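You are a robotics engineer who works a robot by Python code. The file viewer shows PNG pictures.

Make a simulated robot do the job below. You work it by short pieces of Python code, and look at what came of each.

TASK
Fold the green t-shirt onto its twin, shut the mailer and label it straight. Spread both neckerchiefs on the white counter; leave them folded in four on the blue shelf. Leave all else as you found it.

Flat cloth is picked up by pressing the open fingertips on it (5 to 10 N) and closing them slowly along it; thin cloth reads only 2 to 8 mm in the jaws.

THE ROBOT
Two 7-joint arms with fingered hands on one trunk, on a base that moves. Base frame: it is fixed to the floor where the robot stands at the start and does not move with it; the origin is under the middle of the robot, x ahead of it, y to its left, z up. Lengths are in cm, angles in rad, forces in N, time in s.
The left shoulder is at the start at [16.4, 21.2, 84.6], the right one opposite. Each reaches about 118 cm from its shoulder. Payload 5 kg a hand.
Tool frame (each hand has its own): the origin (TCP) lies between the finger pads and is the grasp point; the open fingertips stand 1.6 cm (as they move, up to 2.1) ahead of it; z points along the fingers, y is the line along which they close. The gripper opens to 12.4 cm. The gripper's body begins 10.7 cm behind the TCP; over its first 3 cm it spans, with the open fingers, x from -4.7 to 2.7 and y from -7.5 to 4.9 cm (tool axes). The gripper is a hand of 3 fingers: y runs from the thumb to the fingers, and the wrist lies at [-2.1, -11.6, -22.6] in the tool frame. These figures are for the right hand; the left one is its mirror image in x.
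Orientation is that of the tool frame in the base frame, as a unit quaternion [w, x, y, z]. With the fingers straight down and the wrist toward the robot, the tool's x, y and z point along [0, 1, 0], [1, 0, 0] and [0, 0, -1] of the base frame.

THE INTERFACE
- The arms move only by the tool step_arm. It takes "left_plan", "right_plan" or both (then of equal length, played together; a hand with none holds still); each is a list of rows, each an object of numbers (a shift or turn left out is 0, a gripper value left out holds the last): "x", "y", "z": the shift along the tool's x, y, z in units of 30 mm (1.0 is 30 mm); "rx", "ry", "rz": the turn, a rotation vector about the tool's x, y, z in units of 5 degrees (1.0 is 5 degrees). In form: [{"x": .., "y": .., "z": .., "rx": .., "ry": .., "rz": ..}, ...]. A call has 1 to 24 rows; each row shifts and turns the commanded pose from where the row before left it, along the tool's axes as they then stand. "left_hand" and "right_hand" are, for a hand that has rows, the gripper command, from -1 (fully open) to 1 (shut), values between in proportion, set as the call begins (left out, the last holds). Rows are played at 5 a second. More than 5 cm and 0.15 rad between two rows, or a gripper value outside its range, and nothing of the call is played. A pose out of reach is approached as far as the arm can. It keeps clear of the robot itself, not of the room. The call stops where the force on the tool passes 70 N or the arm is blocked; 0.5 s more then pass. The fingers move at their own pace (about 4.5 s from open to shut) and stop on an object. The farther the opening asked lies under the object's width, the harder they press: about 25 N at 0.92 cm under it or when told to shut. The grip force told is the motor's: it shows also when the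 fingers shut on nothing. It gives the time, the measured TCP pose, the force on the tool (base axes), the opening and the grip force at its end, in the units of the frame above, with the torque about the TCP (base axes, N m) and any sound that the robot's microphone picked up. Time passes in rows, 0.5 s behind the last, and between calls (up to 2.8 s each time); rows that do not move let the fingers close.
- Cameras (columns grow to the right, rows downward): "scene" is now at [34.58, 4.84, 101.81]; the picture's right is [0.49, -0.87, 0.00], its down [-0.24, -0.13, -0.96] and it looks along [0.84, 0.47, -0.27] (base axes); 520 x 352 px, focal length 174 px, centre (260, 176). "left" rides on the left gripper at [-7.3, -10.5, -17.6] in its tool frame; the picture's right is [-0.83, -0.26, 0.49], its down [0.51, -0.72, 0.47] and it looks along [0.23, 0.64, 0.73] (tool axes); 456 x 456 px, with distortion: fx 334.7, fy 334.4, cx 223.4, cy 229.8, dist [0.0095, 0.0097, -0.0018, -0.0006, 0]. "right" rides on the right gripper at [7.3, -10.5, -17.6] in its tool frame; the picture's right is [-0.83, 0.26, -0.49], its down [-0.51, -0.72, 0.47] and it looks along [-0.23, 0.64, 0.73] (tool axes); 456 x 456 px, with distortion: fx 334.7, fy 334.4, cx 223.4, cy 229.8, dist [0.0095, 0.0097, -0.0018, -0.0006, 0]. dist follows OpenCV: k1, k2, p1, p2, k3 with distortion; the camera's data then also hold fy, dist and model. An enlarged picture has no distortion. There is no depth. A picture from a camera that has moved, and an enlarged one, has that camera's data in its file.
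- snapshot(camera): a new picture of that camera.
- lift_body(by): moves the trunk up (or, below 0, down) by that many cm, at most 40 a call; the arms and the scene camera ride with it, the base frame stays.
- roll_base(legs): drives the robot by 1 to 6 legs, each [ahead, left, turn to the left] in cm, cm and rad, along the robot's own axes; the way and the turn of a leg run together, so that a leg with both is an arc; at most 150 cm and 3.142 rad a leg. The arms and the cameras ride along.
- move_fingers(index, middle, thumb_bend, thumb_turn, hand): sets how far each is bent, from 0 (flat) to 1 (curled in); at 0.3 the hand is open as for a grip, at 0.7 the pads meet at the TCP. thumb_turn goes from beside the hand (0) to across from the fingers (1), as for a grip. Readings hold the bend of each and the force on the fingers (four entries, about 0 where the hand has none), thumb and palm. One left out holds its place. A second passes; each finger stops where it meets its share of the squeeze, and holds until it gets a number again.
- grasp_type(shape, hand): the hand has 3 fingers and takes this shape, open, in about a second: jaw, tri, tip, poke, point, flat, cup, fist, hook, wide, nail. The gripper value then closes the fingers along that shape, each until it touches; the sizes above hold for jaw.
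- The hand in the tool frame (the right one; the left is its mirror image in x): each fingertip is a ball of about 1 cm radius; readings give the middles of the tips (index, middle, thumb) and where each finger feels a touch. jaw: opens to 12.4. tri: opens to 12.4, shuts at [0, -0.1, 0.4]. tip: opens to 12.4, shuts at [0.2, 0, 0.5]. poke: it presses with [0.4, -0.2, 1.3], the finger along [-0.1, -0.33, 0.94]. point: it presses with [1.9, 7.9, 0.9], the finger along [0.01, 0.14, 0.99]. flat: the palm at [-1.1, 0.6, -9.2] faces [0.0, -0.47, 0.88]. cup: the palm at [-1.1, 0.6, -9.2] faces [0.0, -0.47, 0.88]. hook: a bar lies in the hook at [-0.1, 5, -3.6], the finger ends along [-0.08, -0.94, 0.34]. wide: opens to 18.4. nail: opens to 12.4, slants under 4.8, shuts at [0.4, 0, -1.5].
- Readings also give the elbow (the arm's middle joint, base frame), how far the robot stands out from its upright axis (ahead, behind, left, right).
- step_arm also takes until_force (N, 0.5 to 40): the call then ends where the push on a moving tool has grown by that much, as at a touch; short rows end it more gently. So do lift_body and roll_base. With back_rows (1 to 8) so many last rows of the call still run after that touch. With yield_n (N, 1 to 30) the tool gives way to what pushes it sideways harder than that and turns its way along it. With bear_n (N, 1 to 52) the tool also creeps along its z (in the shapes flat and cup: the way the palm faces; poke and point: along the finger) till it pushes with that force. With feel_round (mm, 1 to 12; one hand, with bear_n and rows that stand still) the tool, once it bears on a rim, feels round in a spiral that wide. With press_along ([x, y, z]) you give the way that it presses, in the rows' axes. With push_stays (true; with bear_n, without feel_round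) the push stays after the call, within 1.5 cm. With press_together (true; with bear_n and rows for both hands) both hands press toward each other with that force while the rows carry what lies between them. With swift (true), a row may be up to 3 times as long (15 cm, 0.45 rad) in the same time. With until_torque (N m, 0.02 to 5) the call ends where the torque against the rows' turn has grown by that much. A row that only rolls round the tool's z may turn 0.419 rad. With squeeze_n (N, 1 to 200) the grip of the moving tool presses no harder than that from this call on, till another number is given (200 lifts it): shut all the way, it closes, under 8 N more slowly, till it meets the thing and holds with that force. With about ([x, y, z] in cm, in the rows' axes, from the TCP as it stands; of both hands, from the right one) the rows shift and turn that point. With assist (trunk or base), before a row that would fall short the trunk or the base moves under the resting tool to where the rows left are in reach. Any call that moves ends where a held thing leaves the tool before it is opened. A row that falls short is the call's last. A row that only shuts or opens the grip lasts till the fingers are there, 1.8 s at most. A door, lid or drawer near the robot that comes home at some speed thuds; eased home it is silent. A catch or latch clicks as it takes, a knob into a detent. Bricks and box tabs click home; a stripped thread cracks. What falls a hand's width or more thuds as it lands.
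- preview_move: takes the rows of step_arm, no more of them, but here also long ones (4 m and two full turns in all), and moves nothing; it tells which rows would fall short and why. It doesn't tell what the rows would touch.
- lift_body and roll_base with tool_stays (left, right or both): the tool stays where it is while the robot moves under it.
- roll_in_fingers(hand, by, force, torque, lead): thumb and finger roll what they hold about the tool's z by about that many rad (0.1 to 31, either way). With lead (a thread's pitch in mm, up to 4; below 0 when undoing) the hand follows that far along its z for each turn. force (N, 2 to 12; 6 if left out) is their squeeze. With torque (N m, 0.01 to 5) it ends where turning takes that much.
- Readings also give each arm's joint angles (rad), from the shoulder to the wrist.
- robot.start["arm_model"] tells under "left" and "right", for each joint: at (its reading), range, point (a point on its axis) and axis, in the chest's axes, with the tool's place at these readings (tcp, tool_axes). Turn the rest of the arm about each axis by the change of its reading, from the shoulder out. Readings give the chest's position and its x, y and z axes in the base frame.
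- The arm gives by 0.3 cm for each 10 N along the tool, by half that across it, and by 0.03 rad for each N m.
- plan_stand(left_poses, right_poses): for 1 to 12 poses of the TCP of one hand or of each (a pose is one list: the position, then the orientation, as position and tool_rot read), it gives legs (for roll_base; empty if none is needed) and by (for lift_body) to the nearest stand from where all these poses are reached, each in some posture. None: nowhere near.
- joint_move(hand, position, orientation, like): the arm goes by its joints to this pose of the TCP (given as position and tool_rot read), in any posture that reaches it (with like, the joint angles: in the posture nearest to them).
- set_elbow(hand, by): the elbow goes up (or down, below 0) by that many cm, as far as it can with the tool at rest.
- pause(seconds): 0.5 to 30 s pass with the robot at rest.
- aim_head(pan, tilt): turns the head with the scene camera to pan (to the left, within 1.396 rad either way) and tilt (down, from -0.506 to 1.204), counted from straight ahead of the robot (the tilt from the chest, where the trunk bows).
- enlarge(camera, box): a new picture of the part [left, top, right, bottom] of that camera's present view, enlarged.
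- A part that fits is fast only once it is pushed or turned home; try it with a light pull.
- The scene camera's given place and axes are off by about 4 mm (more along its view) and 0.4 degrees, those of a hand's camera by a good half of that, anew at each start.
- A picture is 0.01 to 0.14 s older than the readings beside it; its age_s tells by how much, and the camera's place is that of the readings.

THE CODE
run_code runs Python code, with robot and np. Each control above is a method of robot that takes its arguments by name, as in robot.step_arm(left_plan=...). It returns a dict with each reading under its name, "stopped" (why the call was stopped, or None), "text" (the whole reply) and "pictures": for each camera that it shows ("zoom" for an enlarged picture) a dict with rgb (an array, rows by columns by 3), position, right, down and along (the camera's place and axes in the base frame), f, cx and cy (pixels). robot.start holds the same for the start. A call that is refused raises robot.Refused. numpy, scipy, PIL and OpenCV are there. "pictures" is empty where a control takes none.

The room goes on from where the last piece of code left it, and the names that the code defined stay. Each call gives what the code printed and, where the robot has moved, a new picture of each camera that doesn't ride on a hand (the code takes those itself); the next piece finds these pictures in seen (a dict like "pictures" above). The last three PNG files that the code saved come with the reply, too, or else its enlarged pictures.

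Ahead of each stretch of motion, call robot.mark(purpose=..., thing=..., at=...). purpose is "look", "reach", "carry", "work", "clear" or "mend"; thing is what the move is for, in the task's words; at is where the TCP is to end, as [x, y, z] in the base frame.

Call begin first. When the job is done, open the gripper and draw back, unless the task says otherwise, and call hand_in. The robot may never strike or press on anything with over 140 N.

Request:
begin()

```text
The code runs in /workdir/runs/start0.
time: 0.0
left_position: [54.54, 49.63, 108.11]
left_tool_rot: [0.001, 0.71, 0.705, 0.001]
left_contact_force: [0.0, 0.0, 0.0]
left_wrist_torque: [0.0, 0.0, 0.0]
left_width: 12.38
left_grip_force: 0.1
left_shape: jaw
left_bend: [0.3, 0.3, 0.3, 0.97]
left_finger forces: [0.0, 0.0, 0.1, 0.1, 0.0, 0.0]
left_fingertips: [[-0.94, 7.15, 0.36], [1.56, 7.16, 0.46], [0.05, -7.16, 0.22]]
left_joint angles: [1.03, 1.813, 0.723, 1.847, 1.862, -1.759, 0.435]
left_elbow: [16.2, 67.1, 98.72]
right_position: [66.94, -4.95, 112.58]
right_tool_rot: [-0.001, 0.706, 0.708, 0.001]
right_contact_force: [0.0, 0.0, 0.0]
right_wrist_torque: [0.0, 0.0, 0.0]
right_width: 12.38
right_grip_force: 0.1
right_shape: jaw
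right_bend: [0.3, 0.3, 0.3, 0.97]
right_finger forces: [0.1, 0.0, 0.0, 0.1, 0.1, 0.1]
right_fingertips: [[0.89, 7.18, 0.4], [-1.62, 7.16, 0.54], [-0.01, -7.22, 0.18]]
right_joint angles: [2.96, 0.532, -1.094, 1.728, 1.567, -2.007, 1.176]
right_elbow: [51.8, -42.71, 108.88]
trunk travel left (down, up): [-4.8, 51.6]
robot x, y, heading: [-0.26, -0.43, -0.0]
stands out: [76.0, 30.0, 76.0, 52.0]
chest position: [15.05, -0.01, 86.11]
chest axes: [[0.6782, 0.0, -0.7349], [0.0, 1.0, 0.0], [0.7349, 0.0, 0.6782]]
head pan, tilt: [0.508, 0.278]
at 0 s; pictures: scene
```

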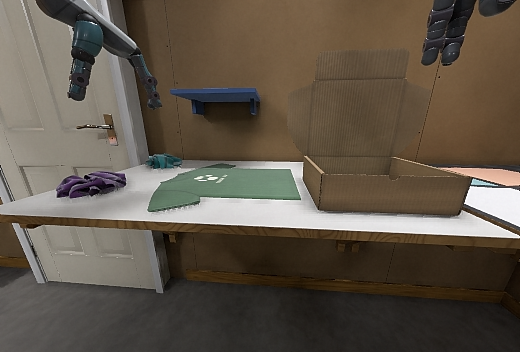

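```python
import numpy as np, cv2, json
from PIL import Image
print(robot.start.keys())
print({k:v for k,v in robot.start.items() if k not in ('pictures',)})
def save(p,name,scale=1):
    im=Image.fromarray(p['rgb'])
    if scale!=1: im=im.resize((int(im.width*scale),int(im.height*scale)),Image.LANCZOS)
    im.save(name)
s=robot.snapshot(camera='scene'); print(s['text'])
P0=s['pictures']['scene']; print({k:v for k,v in P0.items() if k!='rgb'})
l=robot.snapshot(camera='left')['pictures']['left']
r=robot.snapshot(camera='right')['pictures']['right']
save(P0,'s0.png',3); save(l,'l0.png',2); save(r,'r0.png',2)
print({k:v for k,v in l.items() if k!='rgb'})
```

```text
dict_keys(['stopped', 'text', 'time', 'left_position', 'left_tool_rot', 'left_contact_force', 'left_wrist_torque', 'left_width', 'left_grip_force', 'left_shape', 'left_bend', 'left_finger forces', 'left_fingertips', 'left_joint angles', 'left_elbow', 'right_position', 'right_tool_rot', 'right_contact_force', 'right_wrist_torque', 'right_width', 'right_grip_force', 'right_shape', 'right_bend', 'right_finger forces', 'right_fingertips', 'right_joint angles', 'right_elbow', 'trunk travel left (down, up)', 'robot x, y, heading', 'stands out', 'chest position', 'chest axes', 'head pan, tilt', 'pictures', 'arm_model'])
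{'stopped': None, 'text': 'time: 0.0\nleft_position: [54.54, 49.63, 108.11]\nleft_tool_rot: [0.001, 0.71, 0.705, 0.001]\nleft_contact_force: [0.0, 0.0, 0.0]\nleft_wrist_torque: [0.0, 0.0, 0.0]\nleft_width: 12.38\nleft_grip_force: 0.1\nleft_shape: jaw\nleft_bend: [0.3, 0.3, 0.3, 0.97]\nleft_finger forces: [0.0, 0.0, 0.1, 0.1, 0.0, 0.0]\nleft_fingertips: [[-0.94, 7.15, 0.36], [1.56, 7.16, 0.46], [0.05, -7.16, 0.22]]\nleft_joint angles: [1.03, 1.813, 0.723, 1.847, 1.862, -1.759, 0.435]\nleft_elbow: [16.2, 67.1, 98.72]\nright_position: [66.94, -4.95, 112.58]\nright_tool_rot: [-0.001, 0.706, 0.708, 0.001]\nright_contact_force: [0.0, 0.0, 0.0]\nright_wrist_torque: [0.0, 0.0, 0.0]\nright_width: 12.38\nright_grip_force: 0.1\nright_shape: jaw\nright_bend: [0.3, 0.3, 0.3, 0.97]\nright_finger forces: [0.1, 0.0, 0.0, 0.1, 0.1, 0.1]\nright_fingertips: [[0.89, 7.18, 0.4], [-1.62, 7.16, 0.54], [-0.01, -7.22, 0.18]]\nright_joint angles: [2.96, 0.532, -1.094, 1.728, 1.567, -2.007, 1.176]\nright_elbow: [51.8, -42.71, 108.88]\ntrunk travel left (down, up): [-4.8, 51.6]\nrobot x, y, heading: [-0.26, -0.43, -0.0]\nstands out: [76.0, 30.0, 76.0, 52.0]\nchest position: [15.05, -0.01, 86.11]\nchest axes: [[0.6782, 0.0, -0.7349], [0.0, 1.0, 0.0], [0.7349, 0.0, 0.6782]]\nhead pan, tilt: [0.508, 0.278]', 'time': 0.0, 'left_position': [54.54, 49.63, 108.11], 'left_tool_rot': [0.001, 0.71, 0.705, 0.001], 'left_contact_force': [0.0, 0.0, 0.0], 'left_wrist_torque': [0.0, 0.0, 0.0], 'left_width': 12.38, 'left_grip_force': 0.1, 'left_shape': 'jaw', 'left_bend': [0.3, 0.3, 0.3, 0.97], 'left_finger forces': [0.0, 0.0, 0.1, 0.1, 0.0, 0.0], 'left_fingertips': [[-0.94, 7.15, 0.36], [1.56, 7.16, 0.46], [0.05, -7.16, 0.22]], 'left_joint angles': [1.03, 1.813, 0.723, 1.847, 1.862, -1.759, 0.435], 'left_elbow':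 [16.2, 67.1, 98.72], 'right_position': [66.94, -4.95, 112.58], 'right_tool_rot': [-0.001, 0.706, 0.708, 0.001], 'right_contact_force': [0.0, 0.0, 0.0], 'right_wrist_torque': [0.0, 0.0, 0.0], 'right_width': 12.38, 'right_grip_force': 0.1, 'right_shape': 'jaw', 'right_bend': [0.3, 0.3, 0.3, 0.97], 'right_finger forces': [0.1, 0.0, 0.0, 0.1, 0.1, 0.1], 'right_fingertips': [[0.89, 7.18, 0.4], [-1.62, 7.16, 0.54], [-0.01, -7.22, 0.18]], 'right_joint angles': [2.96, 0.532, -1.094, 1.728, 1.567, -2.007, 1.176], 'right_elbow': [51.8, -42.71, 108.88], 'trunk travel left (down, up)': [-4.8, 51.6], 'robot x, y, heading': [-0.26, -0.43, -0.0], 'stands out': [76.0, 30.0, 76.0, 52.0], 'chest position': [15.05, -0.01, 86.11], 'chest axes': [[0.6782, 0.0, -0.7349], [0.0, 1.0, 0.0], [0.7349, 0.0, 0.6782]], 'head pan, tilt': [0.508, 0.278], 'arm_model': {'left': {'at': [1.03027, 1.8127, 0.72309, 1.84673, 1.86157, -1.75964, 0.43389], 'range': [[-1.15192, 2.96706], [-0.40143, 2.56563], [-2.56563, 2.56563], [0.03491, 2.51327], [-2.86234, 2.86234], [-2.00713, 2.00713], [-3.00197, 3.00197]], 'point': [[2.0, 12.79, 0.0], [2.0, 21.17, 0.0], [-0.95, 35.11, 1.77], [-8.42, 67.05, 9.39], [-10.74, 64.35, 23.53], [-13.83, 51.83, 50.65], [-8.36, 51.81, 50.12]], 'axis': [[0.0, -1.0, 0.0], [0.5146, 0.0, 0.8574], [0.2054, -0.9709, -0.1233], [0.9647, 0.1796, 0.1928], [0.1028, 0.4171, -0.903], [-0.0441, -0.905, -0.4231], [-0.9954, 0.0036, 0.0962]], 'slides': [False, False, False, False, False, False, False], 'tcp': [10.61, 49.63, 43.93], 'tool_axes': [[0.0041, 1.0, 0.0052], [0.6758, -0.0066, 0.737], [0.737, 0.0005, -0.6759]]}, 'right': {'at': [2.95938, 0.5318, -1.09485, 1.72718, 1.56678, -2.00765, 1.176], 'range': [[-1.15192, 2.96706], [-0.40143, 2.56563], [-2.56563, 2.56563], [0.03491, 2.51327], [-2.86234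, 2.86234], [-2.00713, 2.00713], [-3.00197, 3.00197]], 'point': [[2.0, -12.8, 0.0], [2.0, -21.17, 0.0], [4.24, -28.45, 12.16], [8.15, -42.68, 42.44], [3.0, -32.24, 51.22], [-8.67, -7.15, 62.87], [-3.2, -7.13, 62.32]], 'axis': [[0.0, -1.0, 0.0], [0.9834, 0.0, -0.1813], [0.1562, -0.5071, 0.8476], [-0.9162, -0.395, -0.0674], [-0.3888, 0.8357, 0.3879], [0.0932, -0.3832, 0.9189], [0.995, 0.0029, -0.0997]], 'slides': [False, False, False, False, False, False, False], 'tcp': [15.74, -4.95, 56.08], 'tool_axes': [[-0.003, 1.0, -0.0012], [0.6784, 0.0029, 0.7347], [0.7347, 0.0014, -0.6784]]}}}
taken
{'position': array([ 34.58,   4.84, 101.81]), 'right': array([ 0.487 , -0.8734,  0.    ]), 'down': array([-0.2398, -0.1337, -0.9616]), 'along': array([ 0.8398,  0.4683, -0.2746]), 'f': 174.3, 'cx': 260.0, 'cy': 176.0, 'age_s': 0.016}
{'position': array([ 44.02,  42.44, 125.85]), 'right': array([-0.2654, -0.8283, -0.4934]), 'down': array([-0.7179,  0.5114, -0.4724]), 'along': array([ 0.6437,  0.2289, -0.7303]), 'f': 334.7, 'cx': 223.4, 'cy': 229.8, 'fy': 334.4, 'dist': array([ 0.0095,  0.0097, -0.0018, -0.0006,  0.    ]), 'model': 'radial', 'age_s': 0.026}
at 0 s; pictures: s0.png, l0.png, r0.png
```

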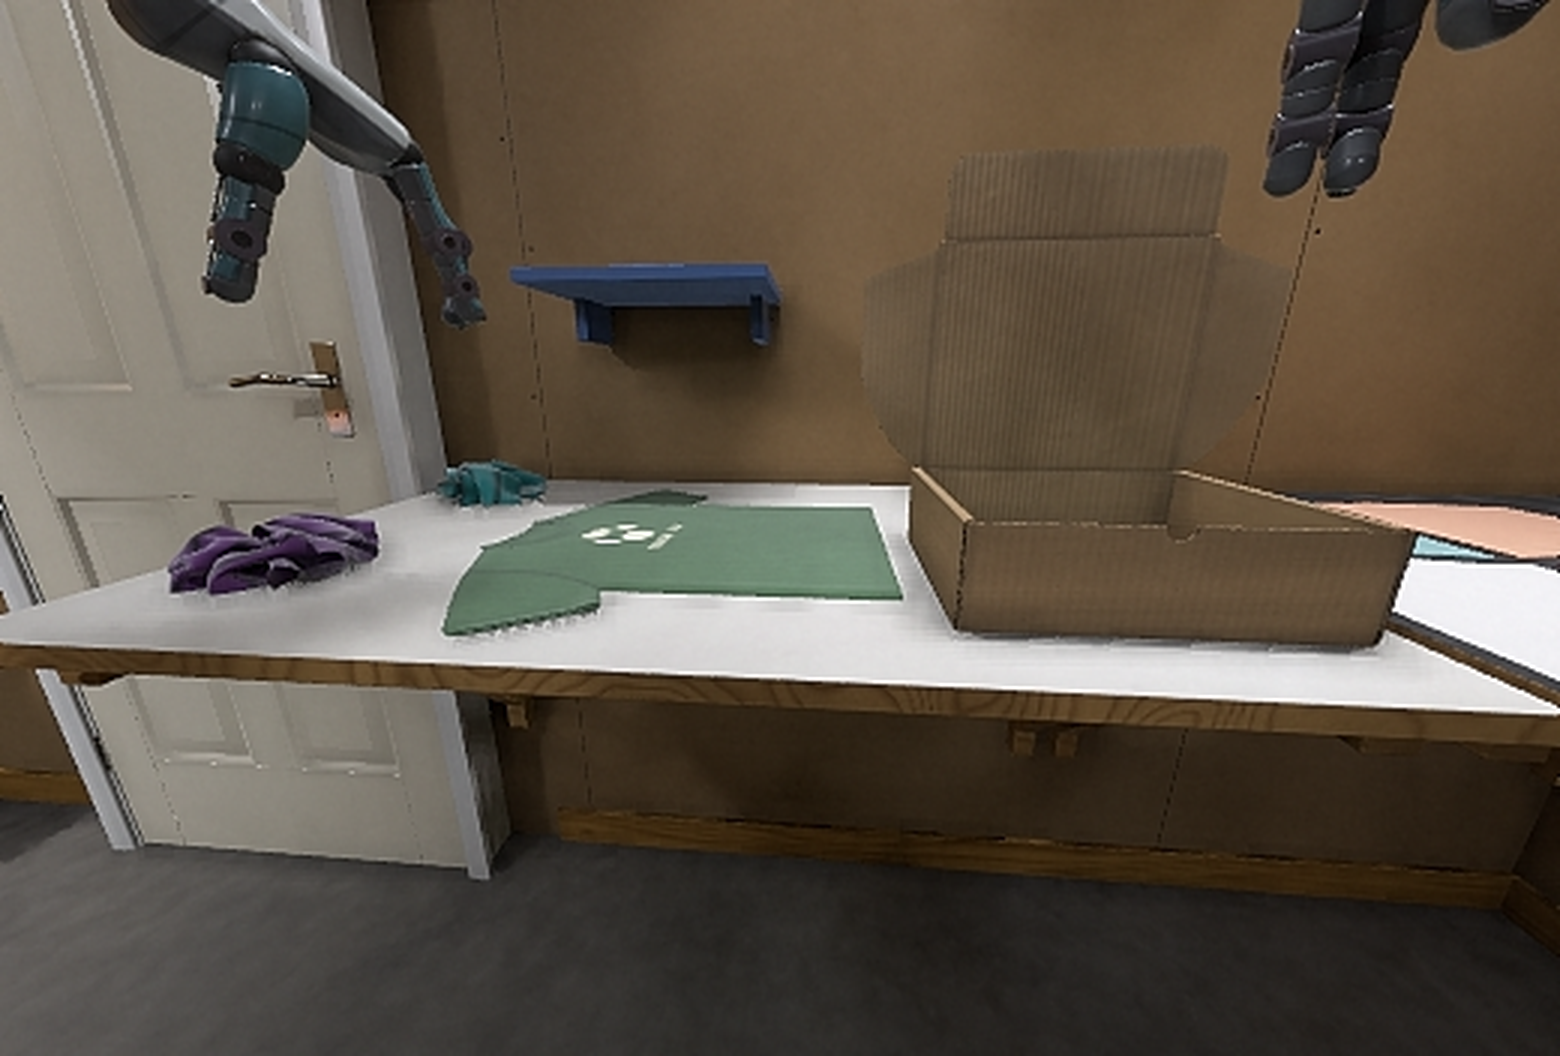

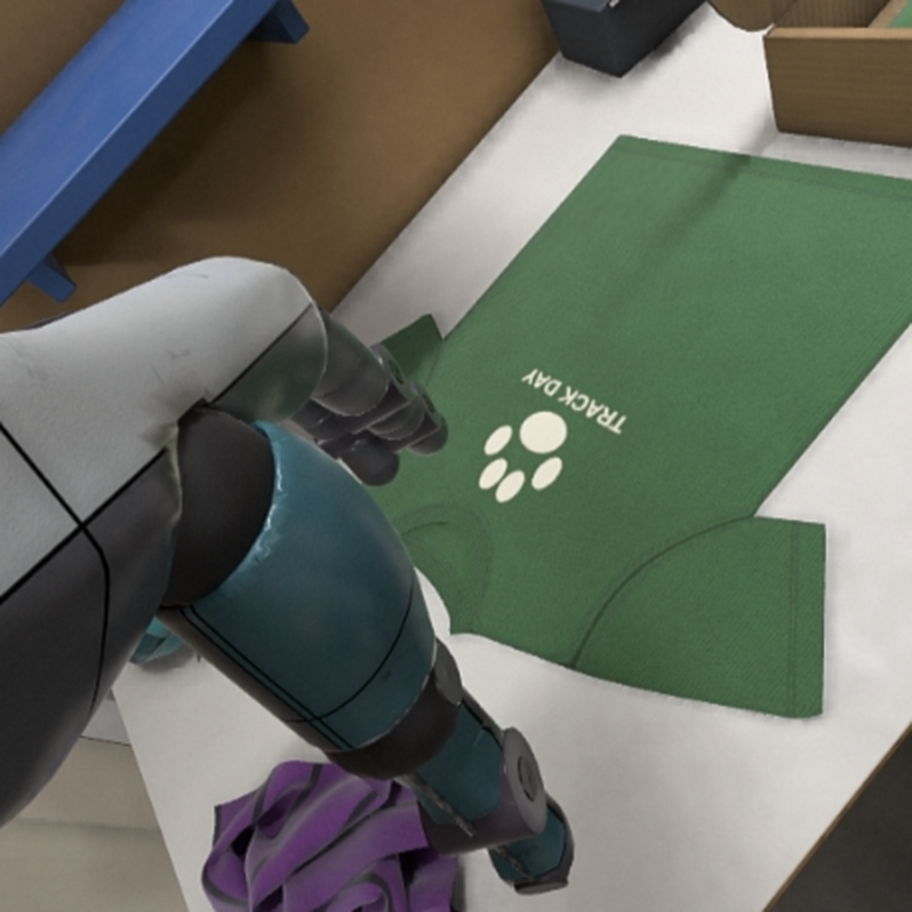

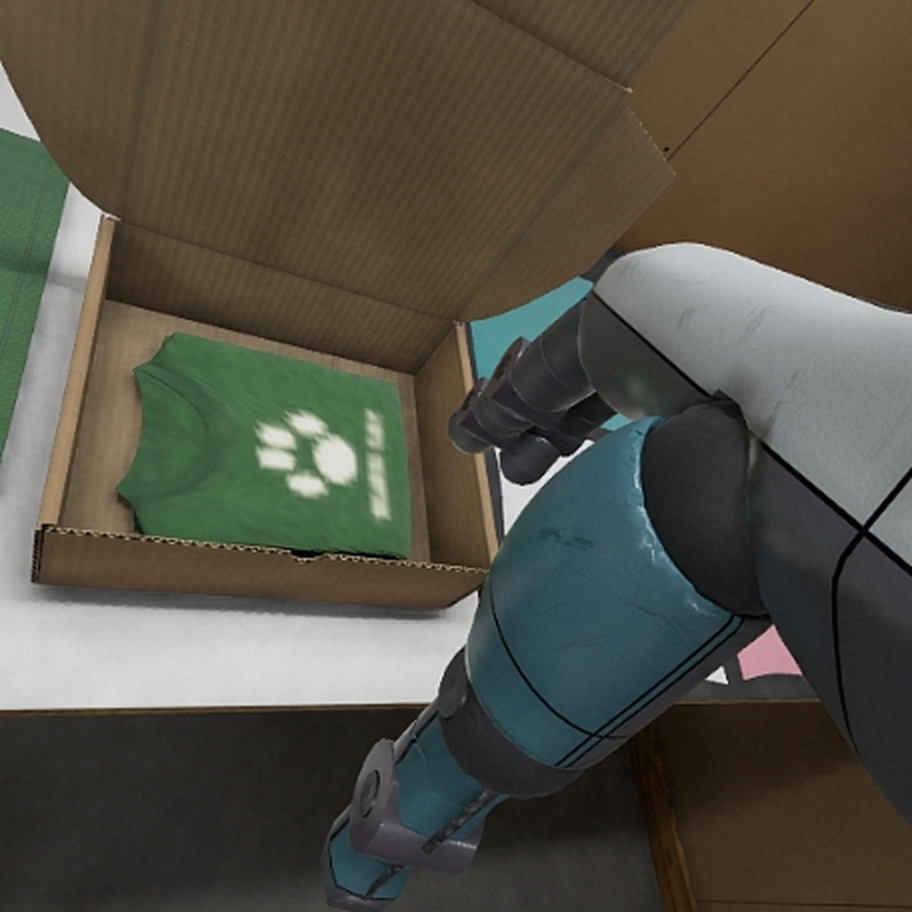

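```python
def enl(cam,box,name=None,scale=1):
    z=robot.enlarge(camera=cam,box=box)
    p=z['pictures']['zoom']
    if name: save(p,name,scale)
    return p
z=enl('scene',[280,40,490,230],'z1.png'); print(z['rgb'].shape,{k:v for k,v in z.items() if k!='rgb'})
z2=enl('left',[240,0,456,120],'z2.png')
z3=enl('right',[0,80,280,330],'z3.png')
```

```text
(352, 520, 3) {'position': array([ 34.58,   4.84, 101.81]), 'right': array([ 0.487 , -0.8734,  0.    ]), 'down': array([-0.2398, -0.1337, -0.9616]), 'along': array([ 0.8398,  0.4683, -0.2746]), 'f': 322.8, 'cx': 38.3, 'cy': 252.0, 'age_s': 0.016}
at 0 s; pictures: z1.png, z2.png, z3.png
```

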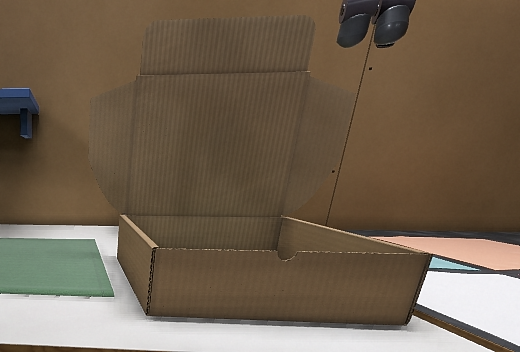

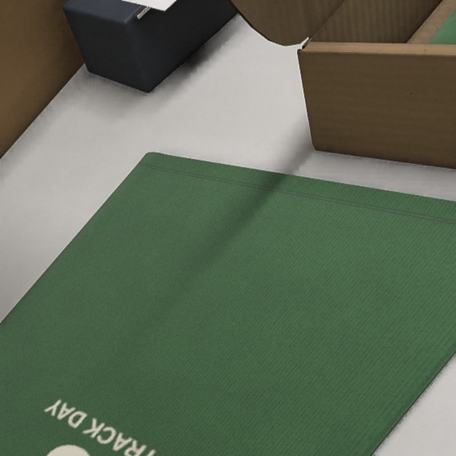

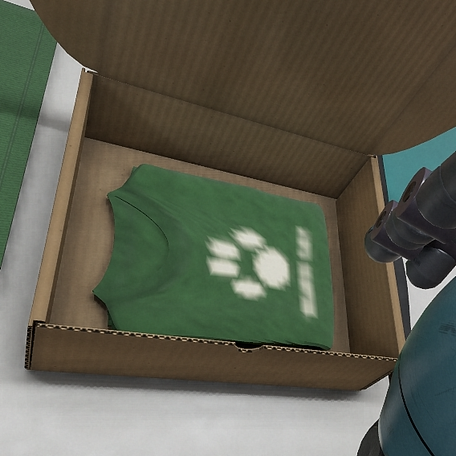

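```python
from scipy.spatial.transform import Rotation as Rot
np.set_printoptions(precision=2,suppress=True,linewidth=150)
def ray(p,u,v):
    if 'dist' in p and p.get('dist') is not None:
        K=np.array([[p['f'],0,p['cx']],[0,p.get('fy',p['f']),p['cy']],[0,0,1]])
        x,y=cv2.undistortPoints(np.array([[[u,v]]],float),K,np.array(p['dist'],float))[0,0]
    else:
        x=(u-p['cx'])/p['f']; y=(v-p['cy'])/p['f']
    d=np.array(p['along'])+x*np.array(p['right'])+y*np.array(p['down'])
    return np.array(p['position'],float),d/np.linalg.norm(d)
def onz(p,u,v,z):
    o,d=ray(p,u,v); return o+d*(z-o[2])/d[2]
def tri(*obs):
    A=np.zeros((3,3));b=np.zeros(3);rs=[]
    for p,u,v in obs:
        o,d=ray(p,u,v);M=np.eye(3)-np.outer(d,d);A+=M;b+=M@o;rs.append((o,M))
    X=np.linalg.solve(A,b)
    return X,[round(float(np.linalg.norm(M@(X-o))),2) for o,M in rs]
def proj(p,X):
    X=np.atleast_2d(np.array(X,float))-np.array(p['position'])
    z=X@np.array(p['along']);x=X@np.array(p['right'])/z;y=X@np.array(p['down'])/z
    if 'dist' in p and p.get('dist') is not None:
        k1,k2,p1,p2,k3=p['dist'];r2=x*x+y*y;c=1+k1*r2+k2*r2*r2+k3*r2**3
        x,y=x*c+2*p1*x*y+p2*(r2+2*x*x),y*c+p1*(r2+2*y*y)+2*p2*x*y
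    return np.stack([p['f']*x+p['cx'],p.get('fy',p['f'])*y+p['cy']],-1)
L0,R0=l,r
print('hem far',tri((P0,871/3,508/3),(L0,310,67.5)))
print('slv1',tri((P0,444/3,634/3),(L0,410,358)))
print('slv2',tri((P0,600/3,607/3),(L0,412.5,262)))
print('pit',tri((P0,599/3,591/3),(L0,376.5,258)))
print('box FL top',tri((P0,968/3,520/3),(R0,19,263)))
print('box FL bot',tri((P0,956/3,629/3),(R0,16,291)))
print('box BL top',tri((P0,915/3,467/3),(R0,53,108),(L0,383,17)))
print('box BR top',tri((P0,1180/3,470/3),(R0,230,161)))
print('box FR top',tri((P0,1413/3,535/3),(R0,245,285)))
print('lid R',tri((P0,1218/3,235/3),(R0,315,45)))
for u,v in [(0,645),(500,664),(1000,688),(1555,714),(440,490),(550,480),(900,487),(1390,630),(0,617)]:
    print((u,v),onz(P0,u/3,v/3,78))
```

```text
hem far (array([102.96,  27.95,  84.94]), [0.64, 0.64])
slv1 (array([51.8 , 41.17, 84.79]), [0.11, 0.11])
slv2 (array([60.46, 35.16, 84.82]), [0.11, 0.11])
pit (array([63.03, 38.1 , 84.62]), [0.11, 0.11])
box FL top (array([70.63, 10.27, 92.6 ]), [0.1, 0.1])
box FL bot (array([70.47, 10.23, 84.53]), [0.18, 0.18])
box BL top (array([91.23, 19.28, 93.06]), [0.57, 0.25, 0.5])
box BR top (array([104.4 ,  -5.86,  92.35]), [0.28, 0.28])
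box FR top (array([ 82.8 , -15.36,  92.12]), [0.21, 0.21])
lid R (array([104.9 ,  -5.04, 115.27]), [0.29, 0.29])
(0, 645) [37.48 89.49 78.  ]
(500, 664) [58.02 45.74 78.  ]
(1000, 688) [75.24  7.35 78.  ]
(1555, 714) [ 91.58 -28.9   78.  ]
(440, 490) [ 97.45 126.49  78.  ]
(550, 480) [117.33 115.34  78.  ]
(900, 487) [150.56  38.11  78.  ]
(1390, 630) [104.7  -24.87  78.  ]
(0, 617) [38.52 99.82 78.  ]
at 0 s; pictures: none, as the robot has not moved
```

```python
ZT=84.6
for u,v in [(0,645),(500,664),(1000,688),(1555,714),(440,490),(550,480),(900,487),(1390,630),(0,617)]:
    print((u,v),onz(P0,u/3,v/3,ZT))
print('L')
for u,v in [(765,910),(910,752),(556,55),(330,318),(110,685),(195,910),(620,135),(820,716),(825,524),(753,516),(430,314),(445,340),(452,633),(620,76),(556,50)]:
    print((u,v),onz(L0,u/2,v/2,ZT))
print('R')
for u,v in [(0,711),(400,706),(810,700),(33,582),(443,610)]:
    print((u,v),onz(R0,u/2,v/2,ZT))
def topview(p,z,xr,yr,res=0.2,T=None):
    # image: up = +x (of frame T), left = +y
    xs=np.arange(xr[1],xr[0],-res); ys=np.arange(yr[1],yr[0],-res)
    X,Y=np.meshgrid(xs,ys,indexing='ij')
    pts=np.stack([X.ravel(),Y.ravel(),np.full(X.size,z)],-1)
    if T is not None: pts=T(pts)
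    uv=proj(p,pts)
    dep=(pts-np.array(p['position']))@np.array(p['along'])
    uv[dep<=1]=-10
    m=uv.reshape(X.shape+(2,)).astype(np.float32)
    return cv2.remap(p['rgb'],m[...,0],m[...,1],cv2.INTER_CUBIC)
ims=[topview(q,ZT,(20,140),(-50,100),0.2) for q in (P0,L0,R0)]
Image.fromarray(np.vstack(ims)).save('t.png')
```

```text
(0, 645) [36.68 66.03 84.6 ]
(500, 664) [51.53 34.4  84.6 ]
(1000, 688) [63.97  6.65 84.6 ]
(1555, 714) [ 75.78 -19.55  84.6 ]
(440, 490) [80.02 92.77 84.6 ]
(550, 480) [94.39 84.71 84.6 ]
(900, 487) [118.41  28.89  84.6 ]
(1390, 630) [ 85.26 -16.63  84.6 ]
(0, 617) [37.43 73.5  84.6 ]
L
(765, 910) [45.24 48.25 84.6 ]
(910, 752) [48.85 38.63 84.6 ]
(556, 55) [124.77  25.82  84.6 ]
(330, 318) [107.76  62.52  84.6 ]
(110, 685) [78.41 94.85 84.6 ]
(195, 910) [56.54 84.55 84.6 ]
(620, 135) [104.41  27.3   84.6 ]
(820, 716) [51.74 41.2  84.6 ]
(825, 524) [60.65 35.07 84.6 ]
(753, 516) [63.15 38.04 84.6 ]
(430, 314) [98.08 51.72 84.6 ]
(445, 340) [93.46 51.38 84.6 ]
(452, 633) [65.95 59.54 84.6 ]
(620, 76) [112.99  23.16  84.6 ]
(556, 50) [125.72  25.42  84.6 ]
R
(0, 711) [63.64  7.14 84.6 ]
(400, 706) [ 73.7  -15.03  84.6 ]
(810, 700) [ 94.09 -59.25  84.6 ]
(33, 582) [70.49  9.99 84.6 ]
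(443, 610) [ 82.26 -16.    84.6 ]
at 0 s; pictures: t.png
```

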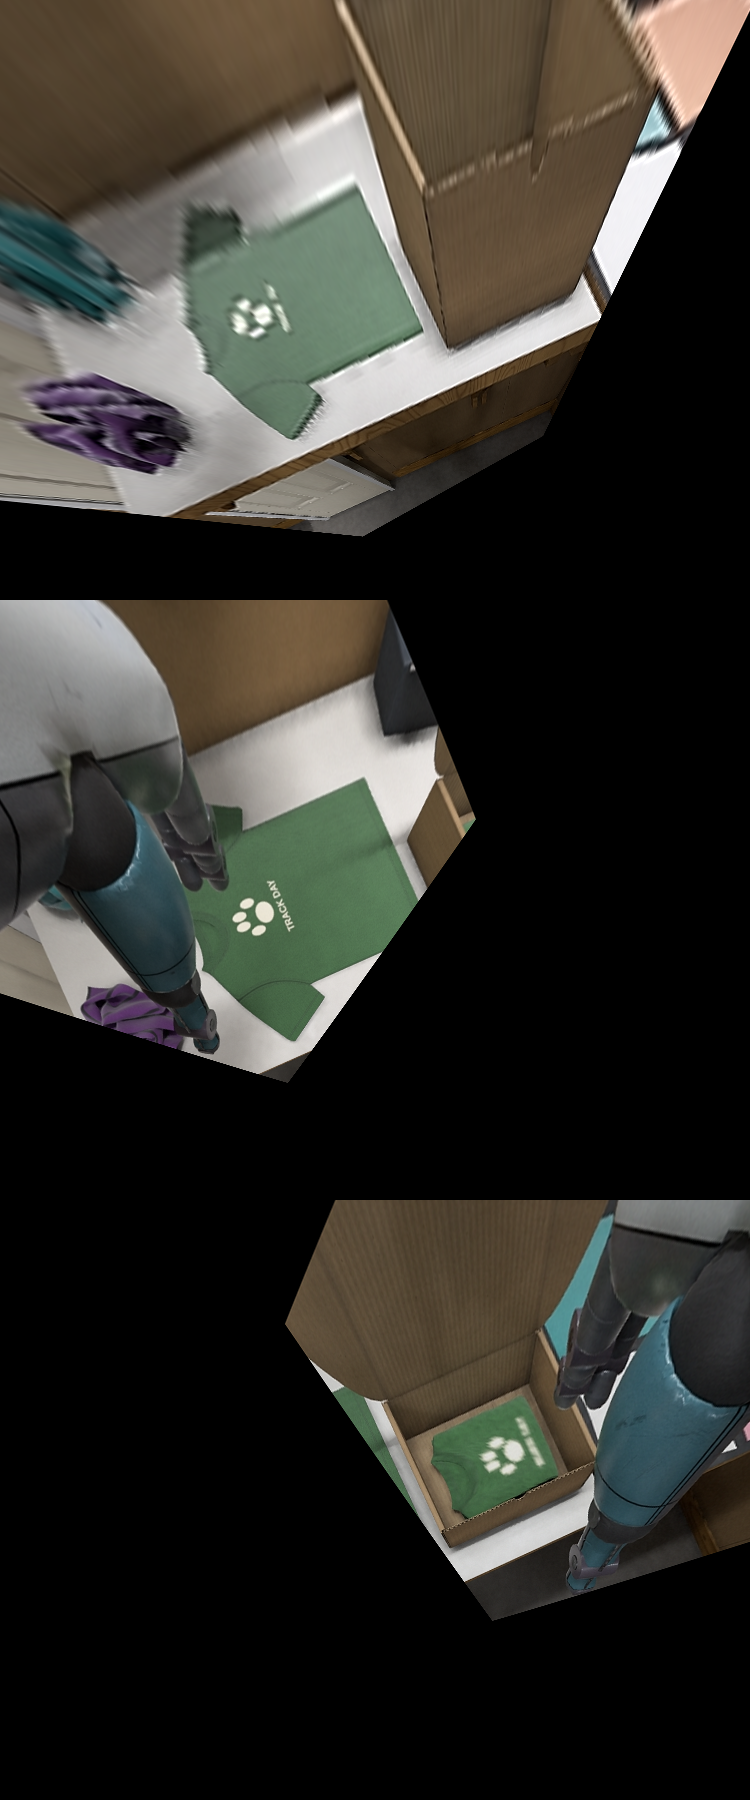

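```python
TH=0.43
RC=np.array([[np.cos(TH),-np.sin(TH),0],[np.sin(TH),np.cos(TH),0],[0,0,1]])
def c2b(p): return np.array(p,float)@RC.T
def b2c(p): return np.array(p,float)@RC
ST=dict(robot.start)
def upd(res):
    global ST
    for k,v in res.items():
        if k not in('pictures','text'): ST[k]=v
    return res
robot.mark(purpose='look',thing='green t-shirt and mailer on the counter',at=[54.5,49.6,148])
res=upd(robot.lift_body(by=40)); print(res['text'])
```

```text
time: 5.5
left_position: [54.63, 49.59, 147.99]
left_tool_rot: [0.001, 0.709, 0.705, 0.003]
left_contact_force: [0.2, 0.0, 0.6]
left_wrist_torque: [0.01, 0.07, 0.0]
left_width: 12.38
left_grip_force: 0.0
left_shape: jaw
left_bend: [0.3, 0.3, 0.3, 0.97]
left_finger forces: [0.0, 0.1, 0.0, 0.1, 0.0, 0.0]
left_fingertips: [[-0.94, 7.15, 0.36], [1.56, 7.16, 0.46], [0.05, -7.16, 0.22]]
left_joint angles: [0.602, 2.019, 0.482, 1.726, 1.951, -1.452, 0.34]
left_elbow: [6.7, 63.51, 147.88]
right_position: [67.03, -4.94, 152.45]
right_tool_rot: [-0.002, 0.706, 0.708, -0.001]
right_contact_force: [0.4, -0.4, -0.2]
right_wrist_torque: [0.06, 0.03, 0.04]
right_width: 12.38
right_grip_force: 0.0
right_shape: jaw
right_bend: [0.3, 0.3, 0.3, 0.97]
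right_finger forces: [0.0, 0.1, 0.0, 0.1, 0.0, 0.0]
right_fingertips: [[0.89, 7.18, 0.4], [-1.62, 7.16, 0.54], [-0.01, -7.22, 0.18]]
right_joint angles: [2.456, 0.447, -1.023, 1.546, 1.349, -2.009, 0.997]
right_elbow: [46.51, -39.09, 145.59]
trunk travel left (down, up): [-44.8, 11.6]
robot x, y, heading: [-0.25, -0.43, -0.0]
stands out: [76.0, 26.0, 73.0, 48.0]
chest position: [5.1, -0.0, 126.25]
chest axes: [[0.8989, 0.0, -0.4381], [0.0001, 1.0, 0.0], [0.4381, 0.0, 0.8989]]
head pan, tilt: [0.508, 0.278]
at 5 s; pictures: scene
```

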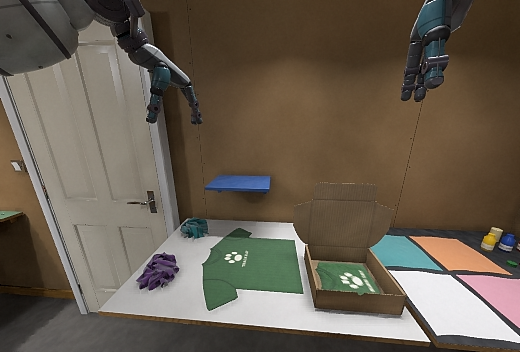

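```python
P1=seen['scene']; print({k:v for k,v in P1.items() if k!='rgb'})
L1=robot.snapshot(camera='left')['pictures']['left']
R1=robot.snapshot(camera='right')['pictures']['right']
Z1=enl('scene',[120,165,320,320],'z1.png',2)
save(L1,'l0.png',2); save(R1,'r0.png',2)
```

```text
{'position': array([ 21.75,   4.84, 145.47]), 'right': array([ 0.49, -0.87, -0.  ]), 'down': array([-0.24, -0.13, -0.96]), 'along': array([ 0.84,  0.47, -0.27]), 'f': 174.3, 'cx': 260.0, 'cy': 176.0, 'age_s': 0.024}
at 5 s; pictures: z1.png, l0.png, r0.png
```

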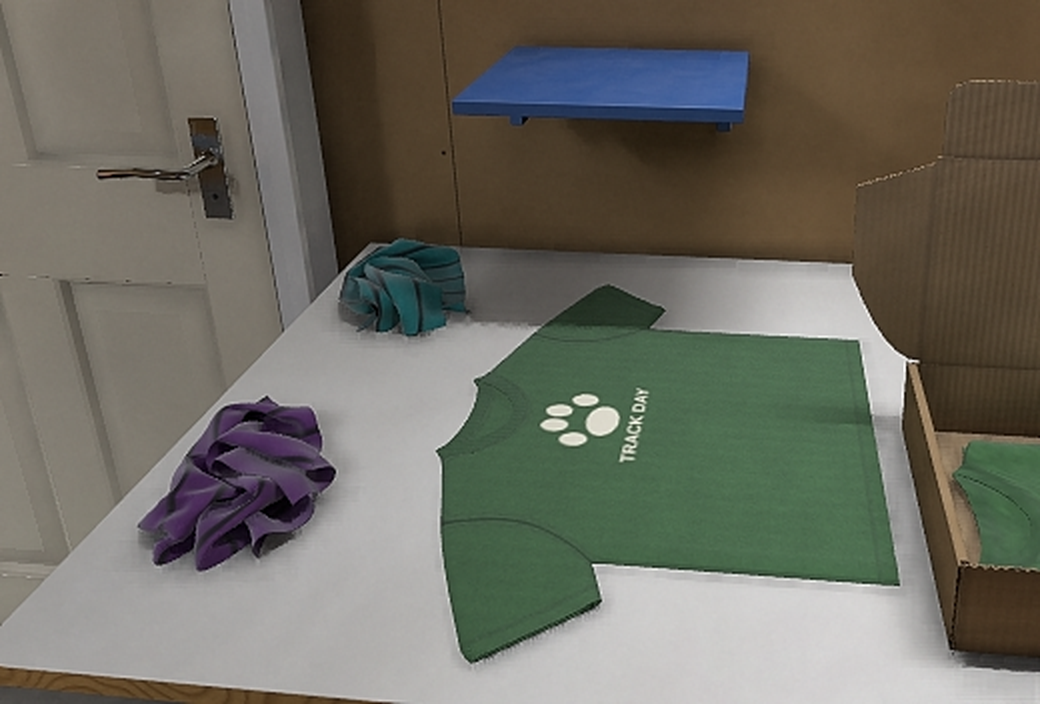

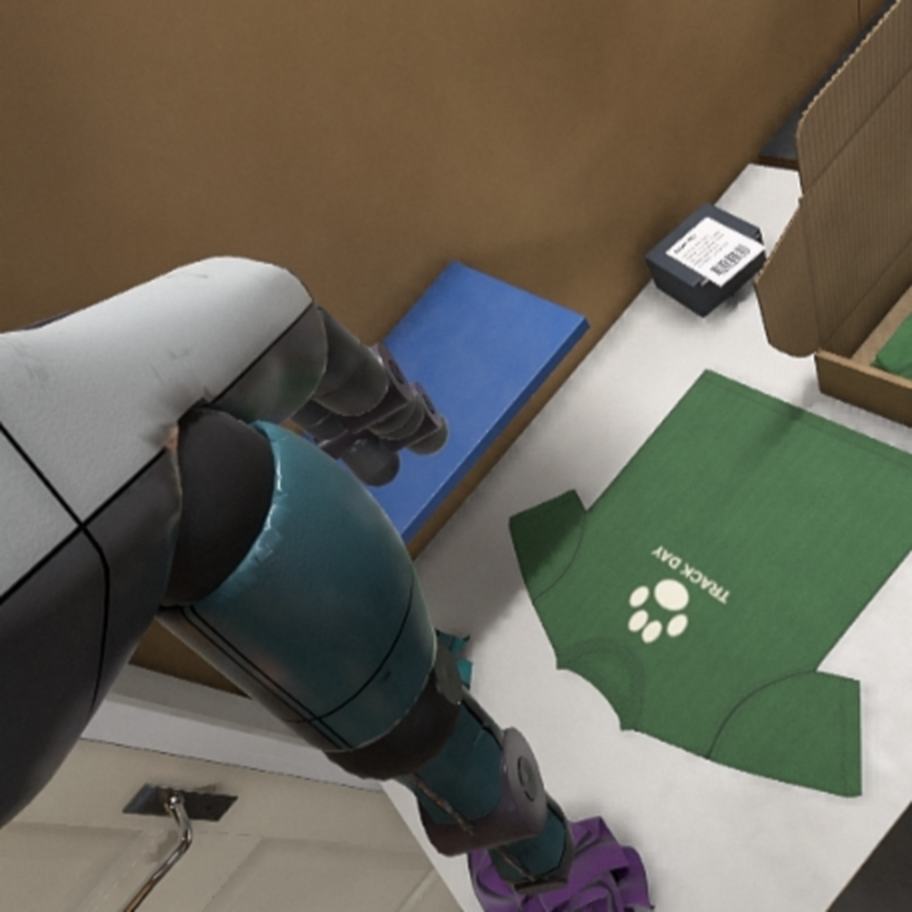

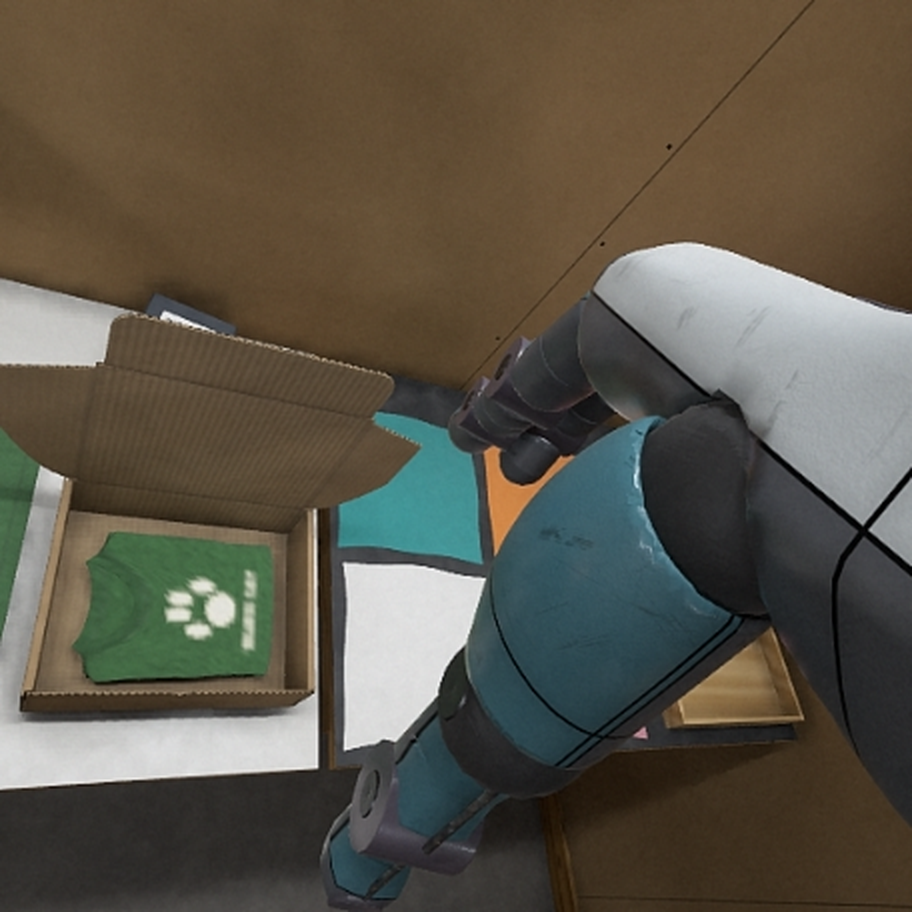

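```python
from PIL import ImageDraw
def topc(p,z,ur,vr,res=0.1,grid=5,name=None,marks=()):
    im=topview(p,z,ur,vr,res,T=c2b)
    I=Image.fromarray(im);d=ImageDraw.Draw(I,'RGBA')
    if grid:
        for u in np.arange(np.ceil(ur[0]/grid)*grid,ur[1],grid):
            y=(ur[1]-u)/res; d.line([(0,y),(I.width,y)],fill=(255,255,0,70)); d.text((2,y-10),'%g'%u,fill=(255,0,0,255))
        for v in np.arange(np.ceil(vr[0]/grid)*grid,vr[1],grid):
            x=(vr[1]-v)/res; d.line([(x,0),(x,I.height)],fill=(255,255,0,70)); d.text((x+2,2),'%g'%v,fill=(255,0,0,255))
    for m in marks:
        x=(vr[1]-m[1])/res;y=(ur[1]-m[0])/res; d.ellipse([x-3,y-3,x+3,y+3],outline=(255,0,0,255))
    if name: I.save(name)
    return I
ZL=enl('left',[315,90,395,170],'z1.png',2)
ZR=enl('right',[0,220,170,390],'z2.png',2)
ZL2=enl('left',[236,180,456,400])
topc(Z1,ZT,(58,126),(-25,58),0.08,name='t.png')
print('shelf FR',b2c(tri((Z1,745/2,110/2),(L1,585/2,318/2))[0]),tri((Z1,745/2,110/2),(L1,585/2,318/2))[1])
print('shelf BR',b2c(tri((Z1,748/2,52/2),(L1,455/2,262/2))[0]))
print('shelf FL',b2c(tri((Z1,453/2,101/2),(P0,511/3,267/3))[0]))
print('shelf FR',b2c(tri((Z1,745/2,110/2),(P0,768/3,264/3))[0]))
for n,o in dict(hemfar=[(Z1,859/2,340/2),(L1,707/2,370/2),(L0,310,67.5)],slv1=[(Z1,468/2,661/2),(L1,860/2,795/2),(L0,410,358)],slv2=[(Z1,601/2,601/2),(L1,860/2,681/2),(L0,412.5,262)]).items():
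    X,e=tri(*o);print(n,b2c(X),e)
```

```text
shelf FR [101.7   -3.36 116.24] [0.4, 0.4]
shelf BR [123.4   -3.33 116.61]
shelf FL [103.5   29.83 115.44]
shelf FR [103.51  -3.01 115.3 ]
hemfar [105.1  -17.55  85.89] [0.48, 0.54, 0.23]
slv1 [64.12 15.87 86.02] [0.11, 0.32, 0.21]
slv2 [69.45  6.93 86.11] [0.18, 0.35, 0.2]
at 5 s; pictures: z1.png, z2.png, t.png
```

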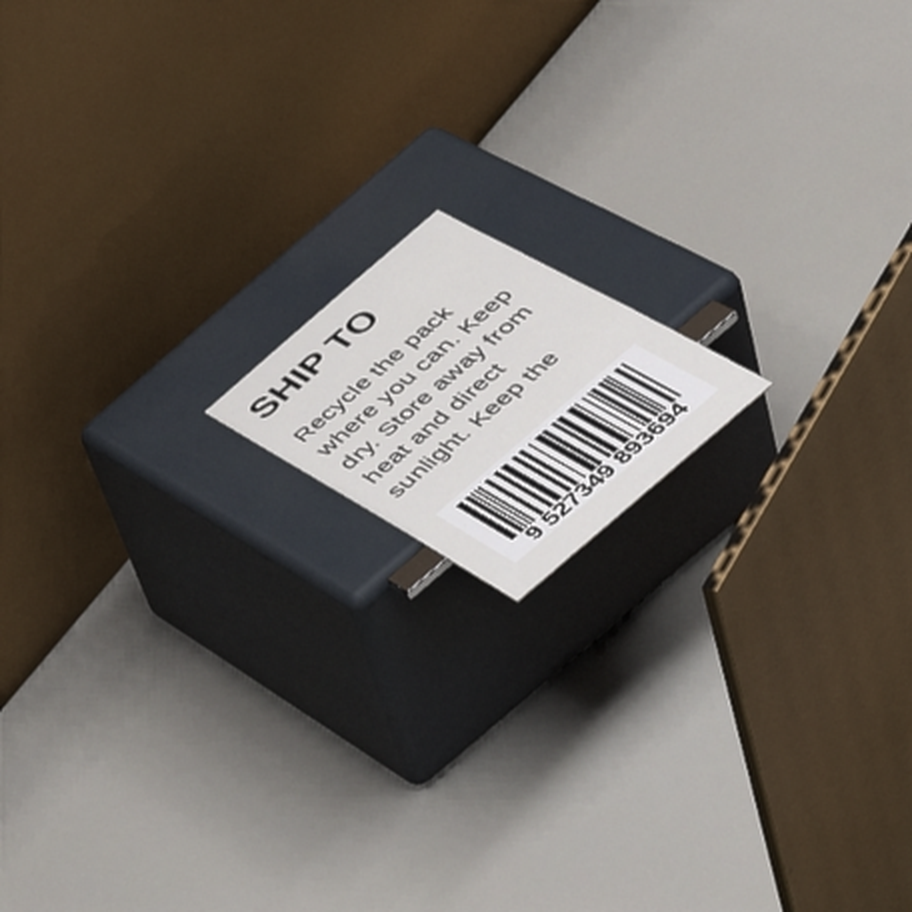

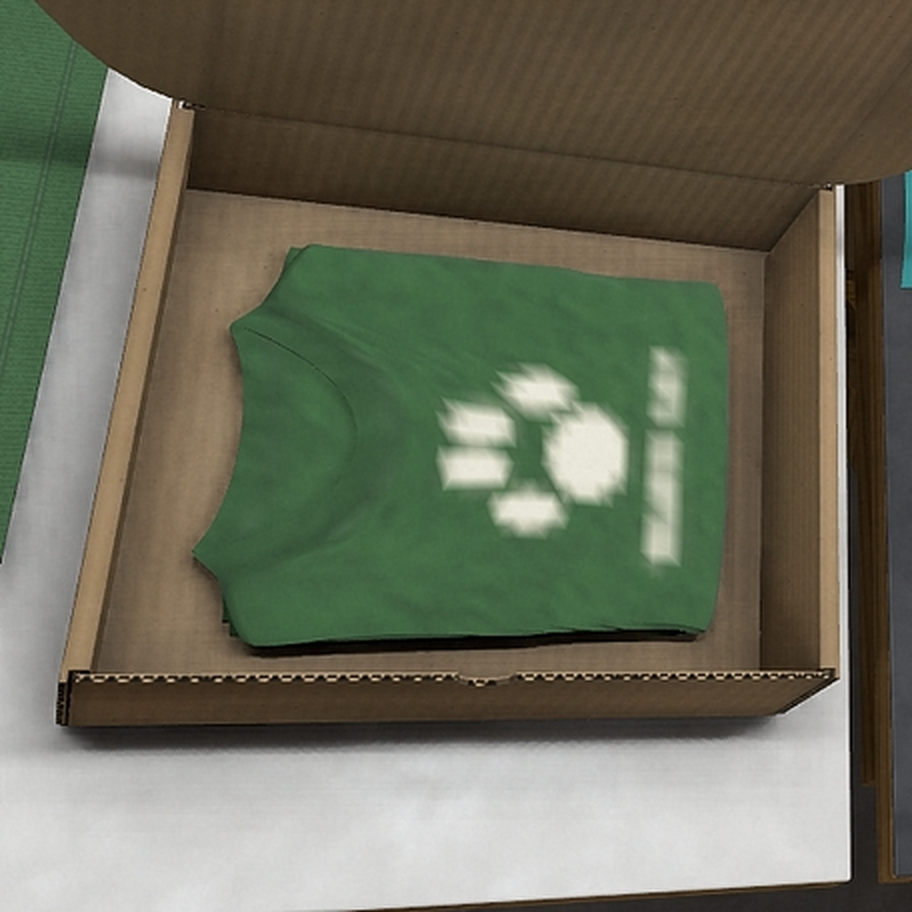

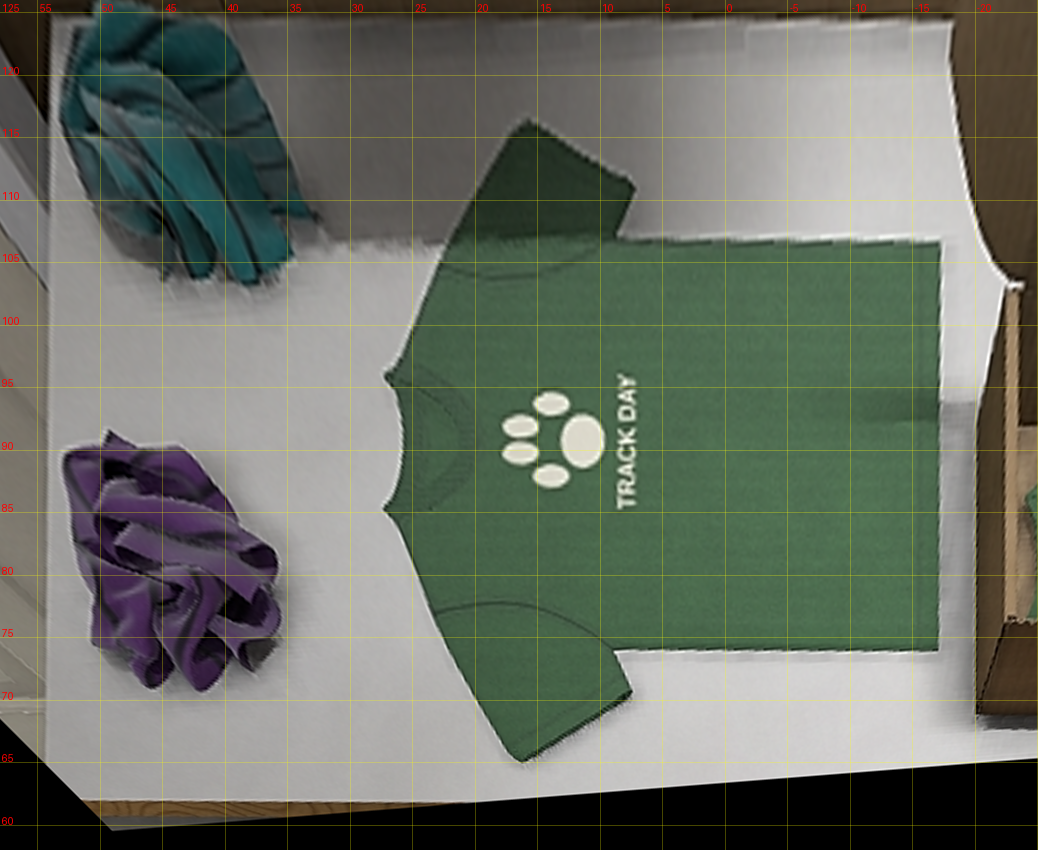

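```python
def q2R(q): return Rot.from_quat([q[1],q[2],q[3],q[0]]).as_matrix()
def R2q(R):
    x,y,z,w=Rot.from_matrix(R).as_quat(); return [w,x,y,z]
def pose(h):  # in counter frame
    return b2c(ST[h+'_position']), RC.T@q2R(ST[h+'_tool_rot'])
def basec():
    x,y,a=ST['robot x, y, heading']; p=b2c([x,y,0]); return p[0],p[1],a-TH
def leg_to(u,v,ang=0):
    x,y,a=ST['robot x, y, heading']; t=c2b([u,v,0])[:2]-[x,y]
    t=np.array([[np.cos(a),np.sin(a)],[-np.sin(a),np.cos(a)]])@t
    th=TH+ang-a
    V=np.eye(2) if abs(th)<1e-4 else np.array([[np.sin(th),-(1-np.cos(th))],[1-np.cos(th),np.sin(th)]])/th
    s=np.linalg.solve(V,t); return [float(s[0]),float(s[1]),float(th)]
def mark(p,t,at): robot.mark(purpose=p,thing=t,at=[round(float(x),1) for x in c2b(at)])
def rep(res=None):
    if res is not None and res.get('stopped'): print('STOPPED:',res['stopped'])
    if res is not None:
        known=('left_','right_','time','trunk','robot x','stands','chest','head pan')
        for ln in res['text'].split('\n'):
            if not ln.startswith(known): print('  >',ln)
    for h in('left','right'):
        p,R=pose(h)
        print(h,'p',p,'y',R[:,1],'z',R[:,2],'F',b2c(ST[h+'_contact_force']),'w',ST[h+'_width'],'g',ST[h+'_grip_force'],'ff',ST[h+'_finger forces'])
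    print('t',ST['time'],'base',np.round(basec(),3))
mark('reach','green t-shirt',[82,4,86])
res=upd(robot.roll_base(legs=[leg_to(22,2)])); rep(res)
res=upd(robot.aim_head(pan=0,tilt=0.85)); print(res['text'])
```

```text
left p [ 77.03  51.81 148.03] y [ 1.   -0.01  0.  ] z [ 0. -0. -1.] F [-0.04 -0.09  0.  ] w 12.38 g 0.0 ff [0.1, 0.1, 0.0, 0.0, 0.0, 0.0]
right p [ 89.32  -2.77 152.54] y [ 1.  0. -0.] z [-0.  0. -1.] F [ 0.13  0.27 -0.7 ] w 12.38 g 0.0 ff [0.1, 0.0, 0.0, 0.1, 0.0, 0.0]
t 7.8 base [22.43  2.53 -0.  ]
time: 9.2
left_position: [48.42, 79.18, 148.06]
left_tool_rot: [0.001, 0.543, 0.84, 0.001]
left_contact_force: [-0.4, -0.1, 0.4]
left_wrist_torque: [0.02, -0.03, 0.0]
left_width: 12.38
left_grip_force: 0.0
left_shape: jaw
left_bend: [0.3, 0.3, 0.3, 0.97]
left_finger forces: [0.1, 0.1, 0.0, 0.0, 0.0, 0.0]
left_fingertips: [[-0.94, 7.15, 0.36], [1.56, 7.16, 0.46], [0.05, -7.16, 0.22]]
left_joint angles: [0.599, 2.021, 0.482, 1.721, 1.955, -1.452, 0.339]
left_elbow: [-0.91, 71.98, 147.89]
right_position: [82.29, 34.64, 152.56]
right_tool_rot: [-0.001, 0.539, 0.842, 0.0]
right_contact_force: [0.0, -0.1, -0.5]
right_wrist_torque: [0.05, -0.02, 0.0]
right_width: 12.38
right_grip_force: 0.1
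right_shape: jaw
right_bend: [0.3, 0.3, 0.3, 0.97]
right_finger forces: [0.0, 0.1, 0.0, 0.1, 0.0, 0.1]
right_fingertips: [[0.89, 7.18, 0.4], [-1.62, 7.16, 0.54], [-0.01, -7.22, 0.18]]
right_joint angles: [2.456, 0.447, -1.023, 1.546, 1.349, -2.009, 0.997]
right_elbow: [77.79, -4.89, 145.7]
trunk travel left (down, up): [-44.7, 11.6]
robot x, y, heading: [19.33, 11.64, 0.428]
stands out: [76.0, 26.0, 72.0, 48.0]
chest position: [23.95, 13.46, 126.24]
chest axes: [[0.818, 0.3734, -0.4376], [-0.4152, 0.9097, 0.0001], [0.3981, 0.1816, 0.8992]]
head pan, tilt: [0.0, 0.852]
at 9 s; pictures: scene
```

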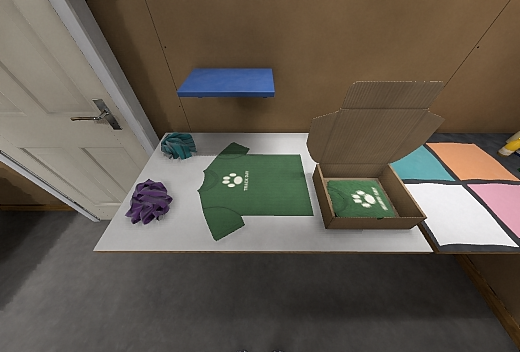

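```python
P2=seen['scene']; print(b2c(P2['position']))
A=enl('scene',[185,135,325,245],'z1.png',2)
B=enl('scene',[295,70,455,240],'z2.png',2.5)
R2=robot.snapshot(camera='right')['pictures']['right']
L2=robot.snapshot(camera='left')['pictures']['left']
save(R2,'r0.png',2)
```

```text
[ 43.57   2.21 140.12]
at 9 s; pictures: z1.png, z2.png, r0.png
```

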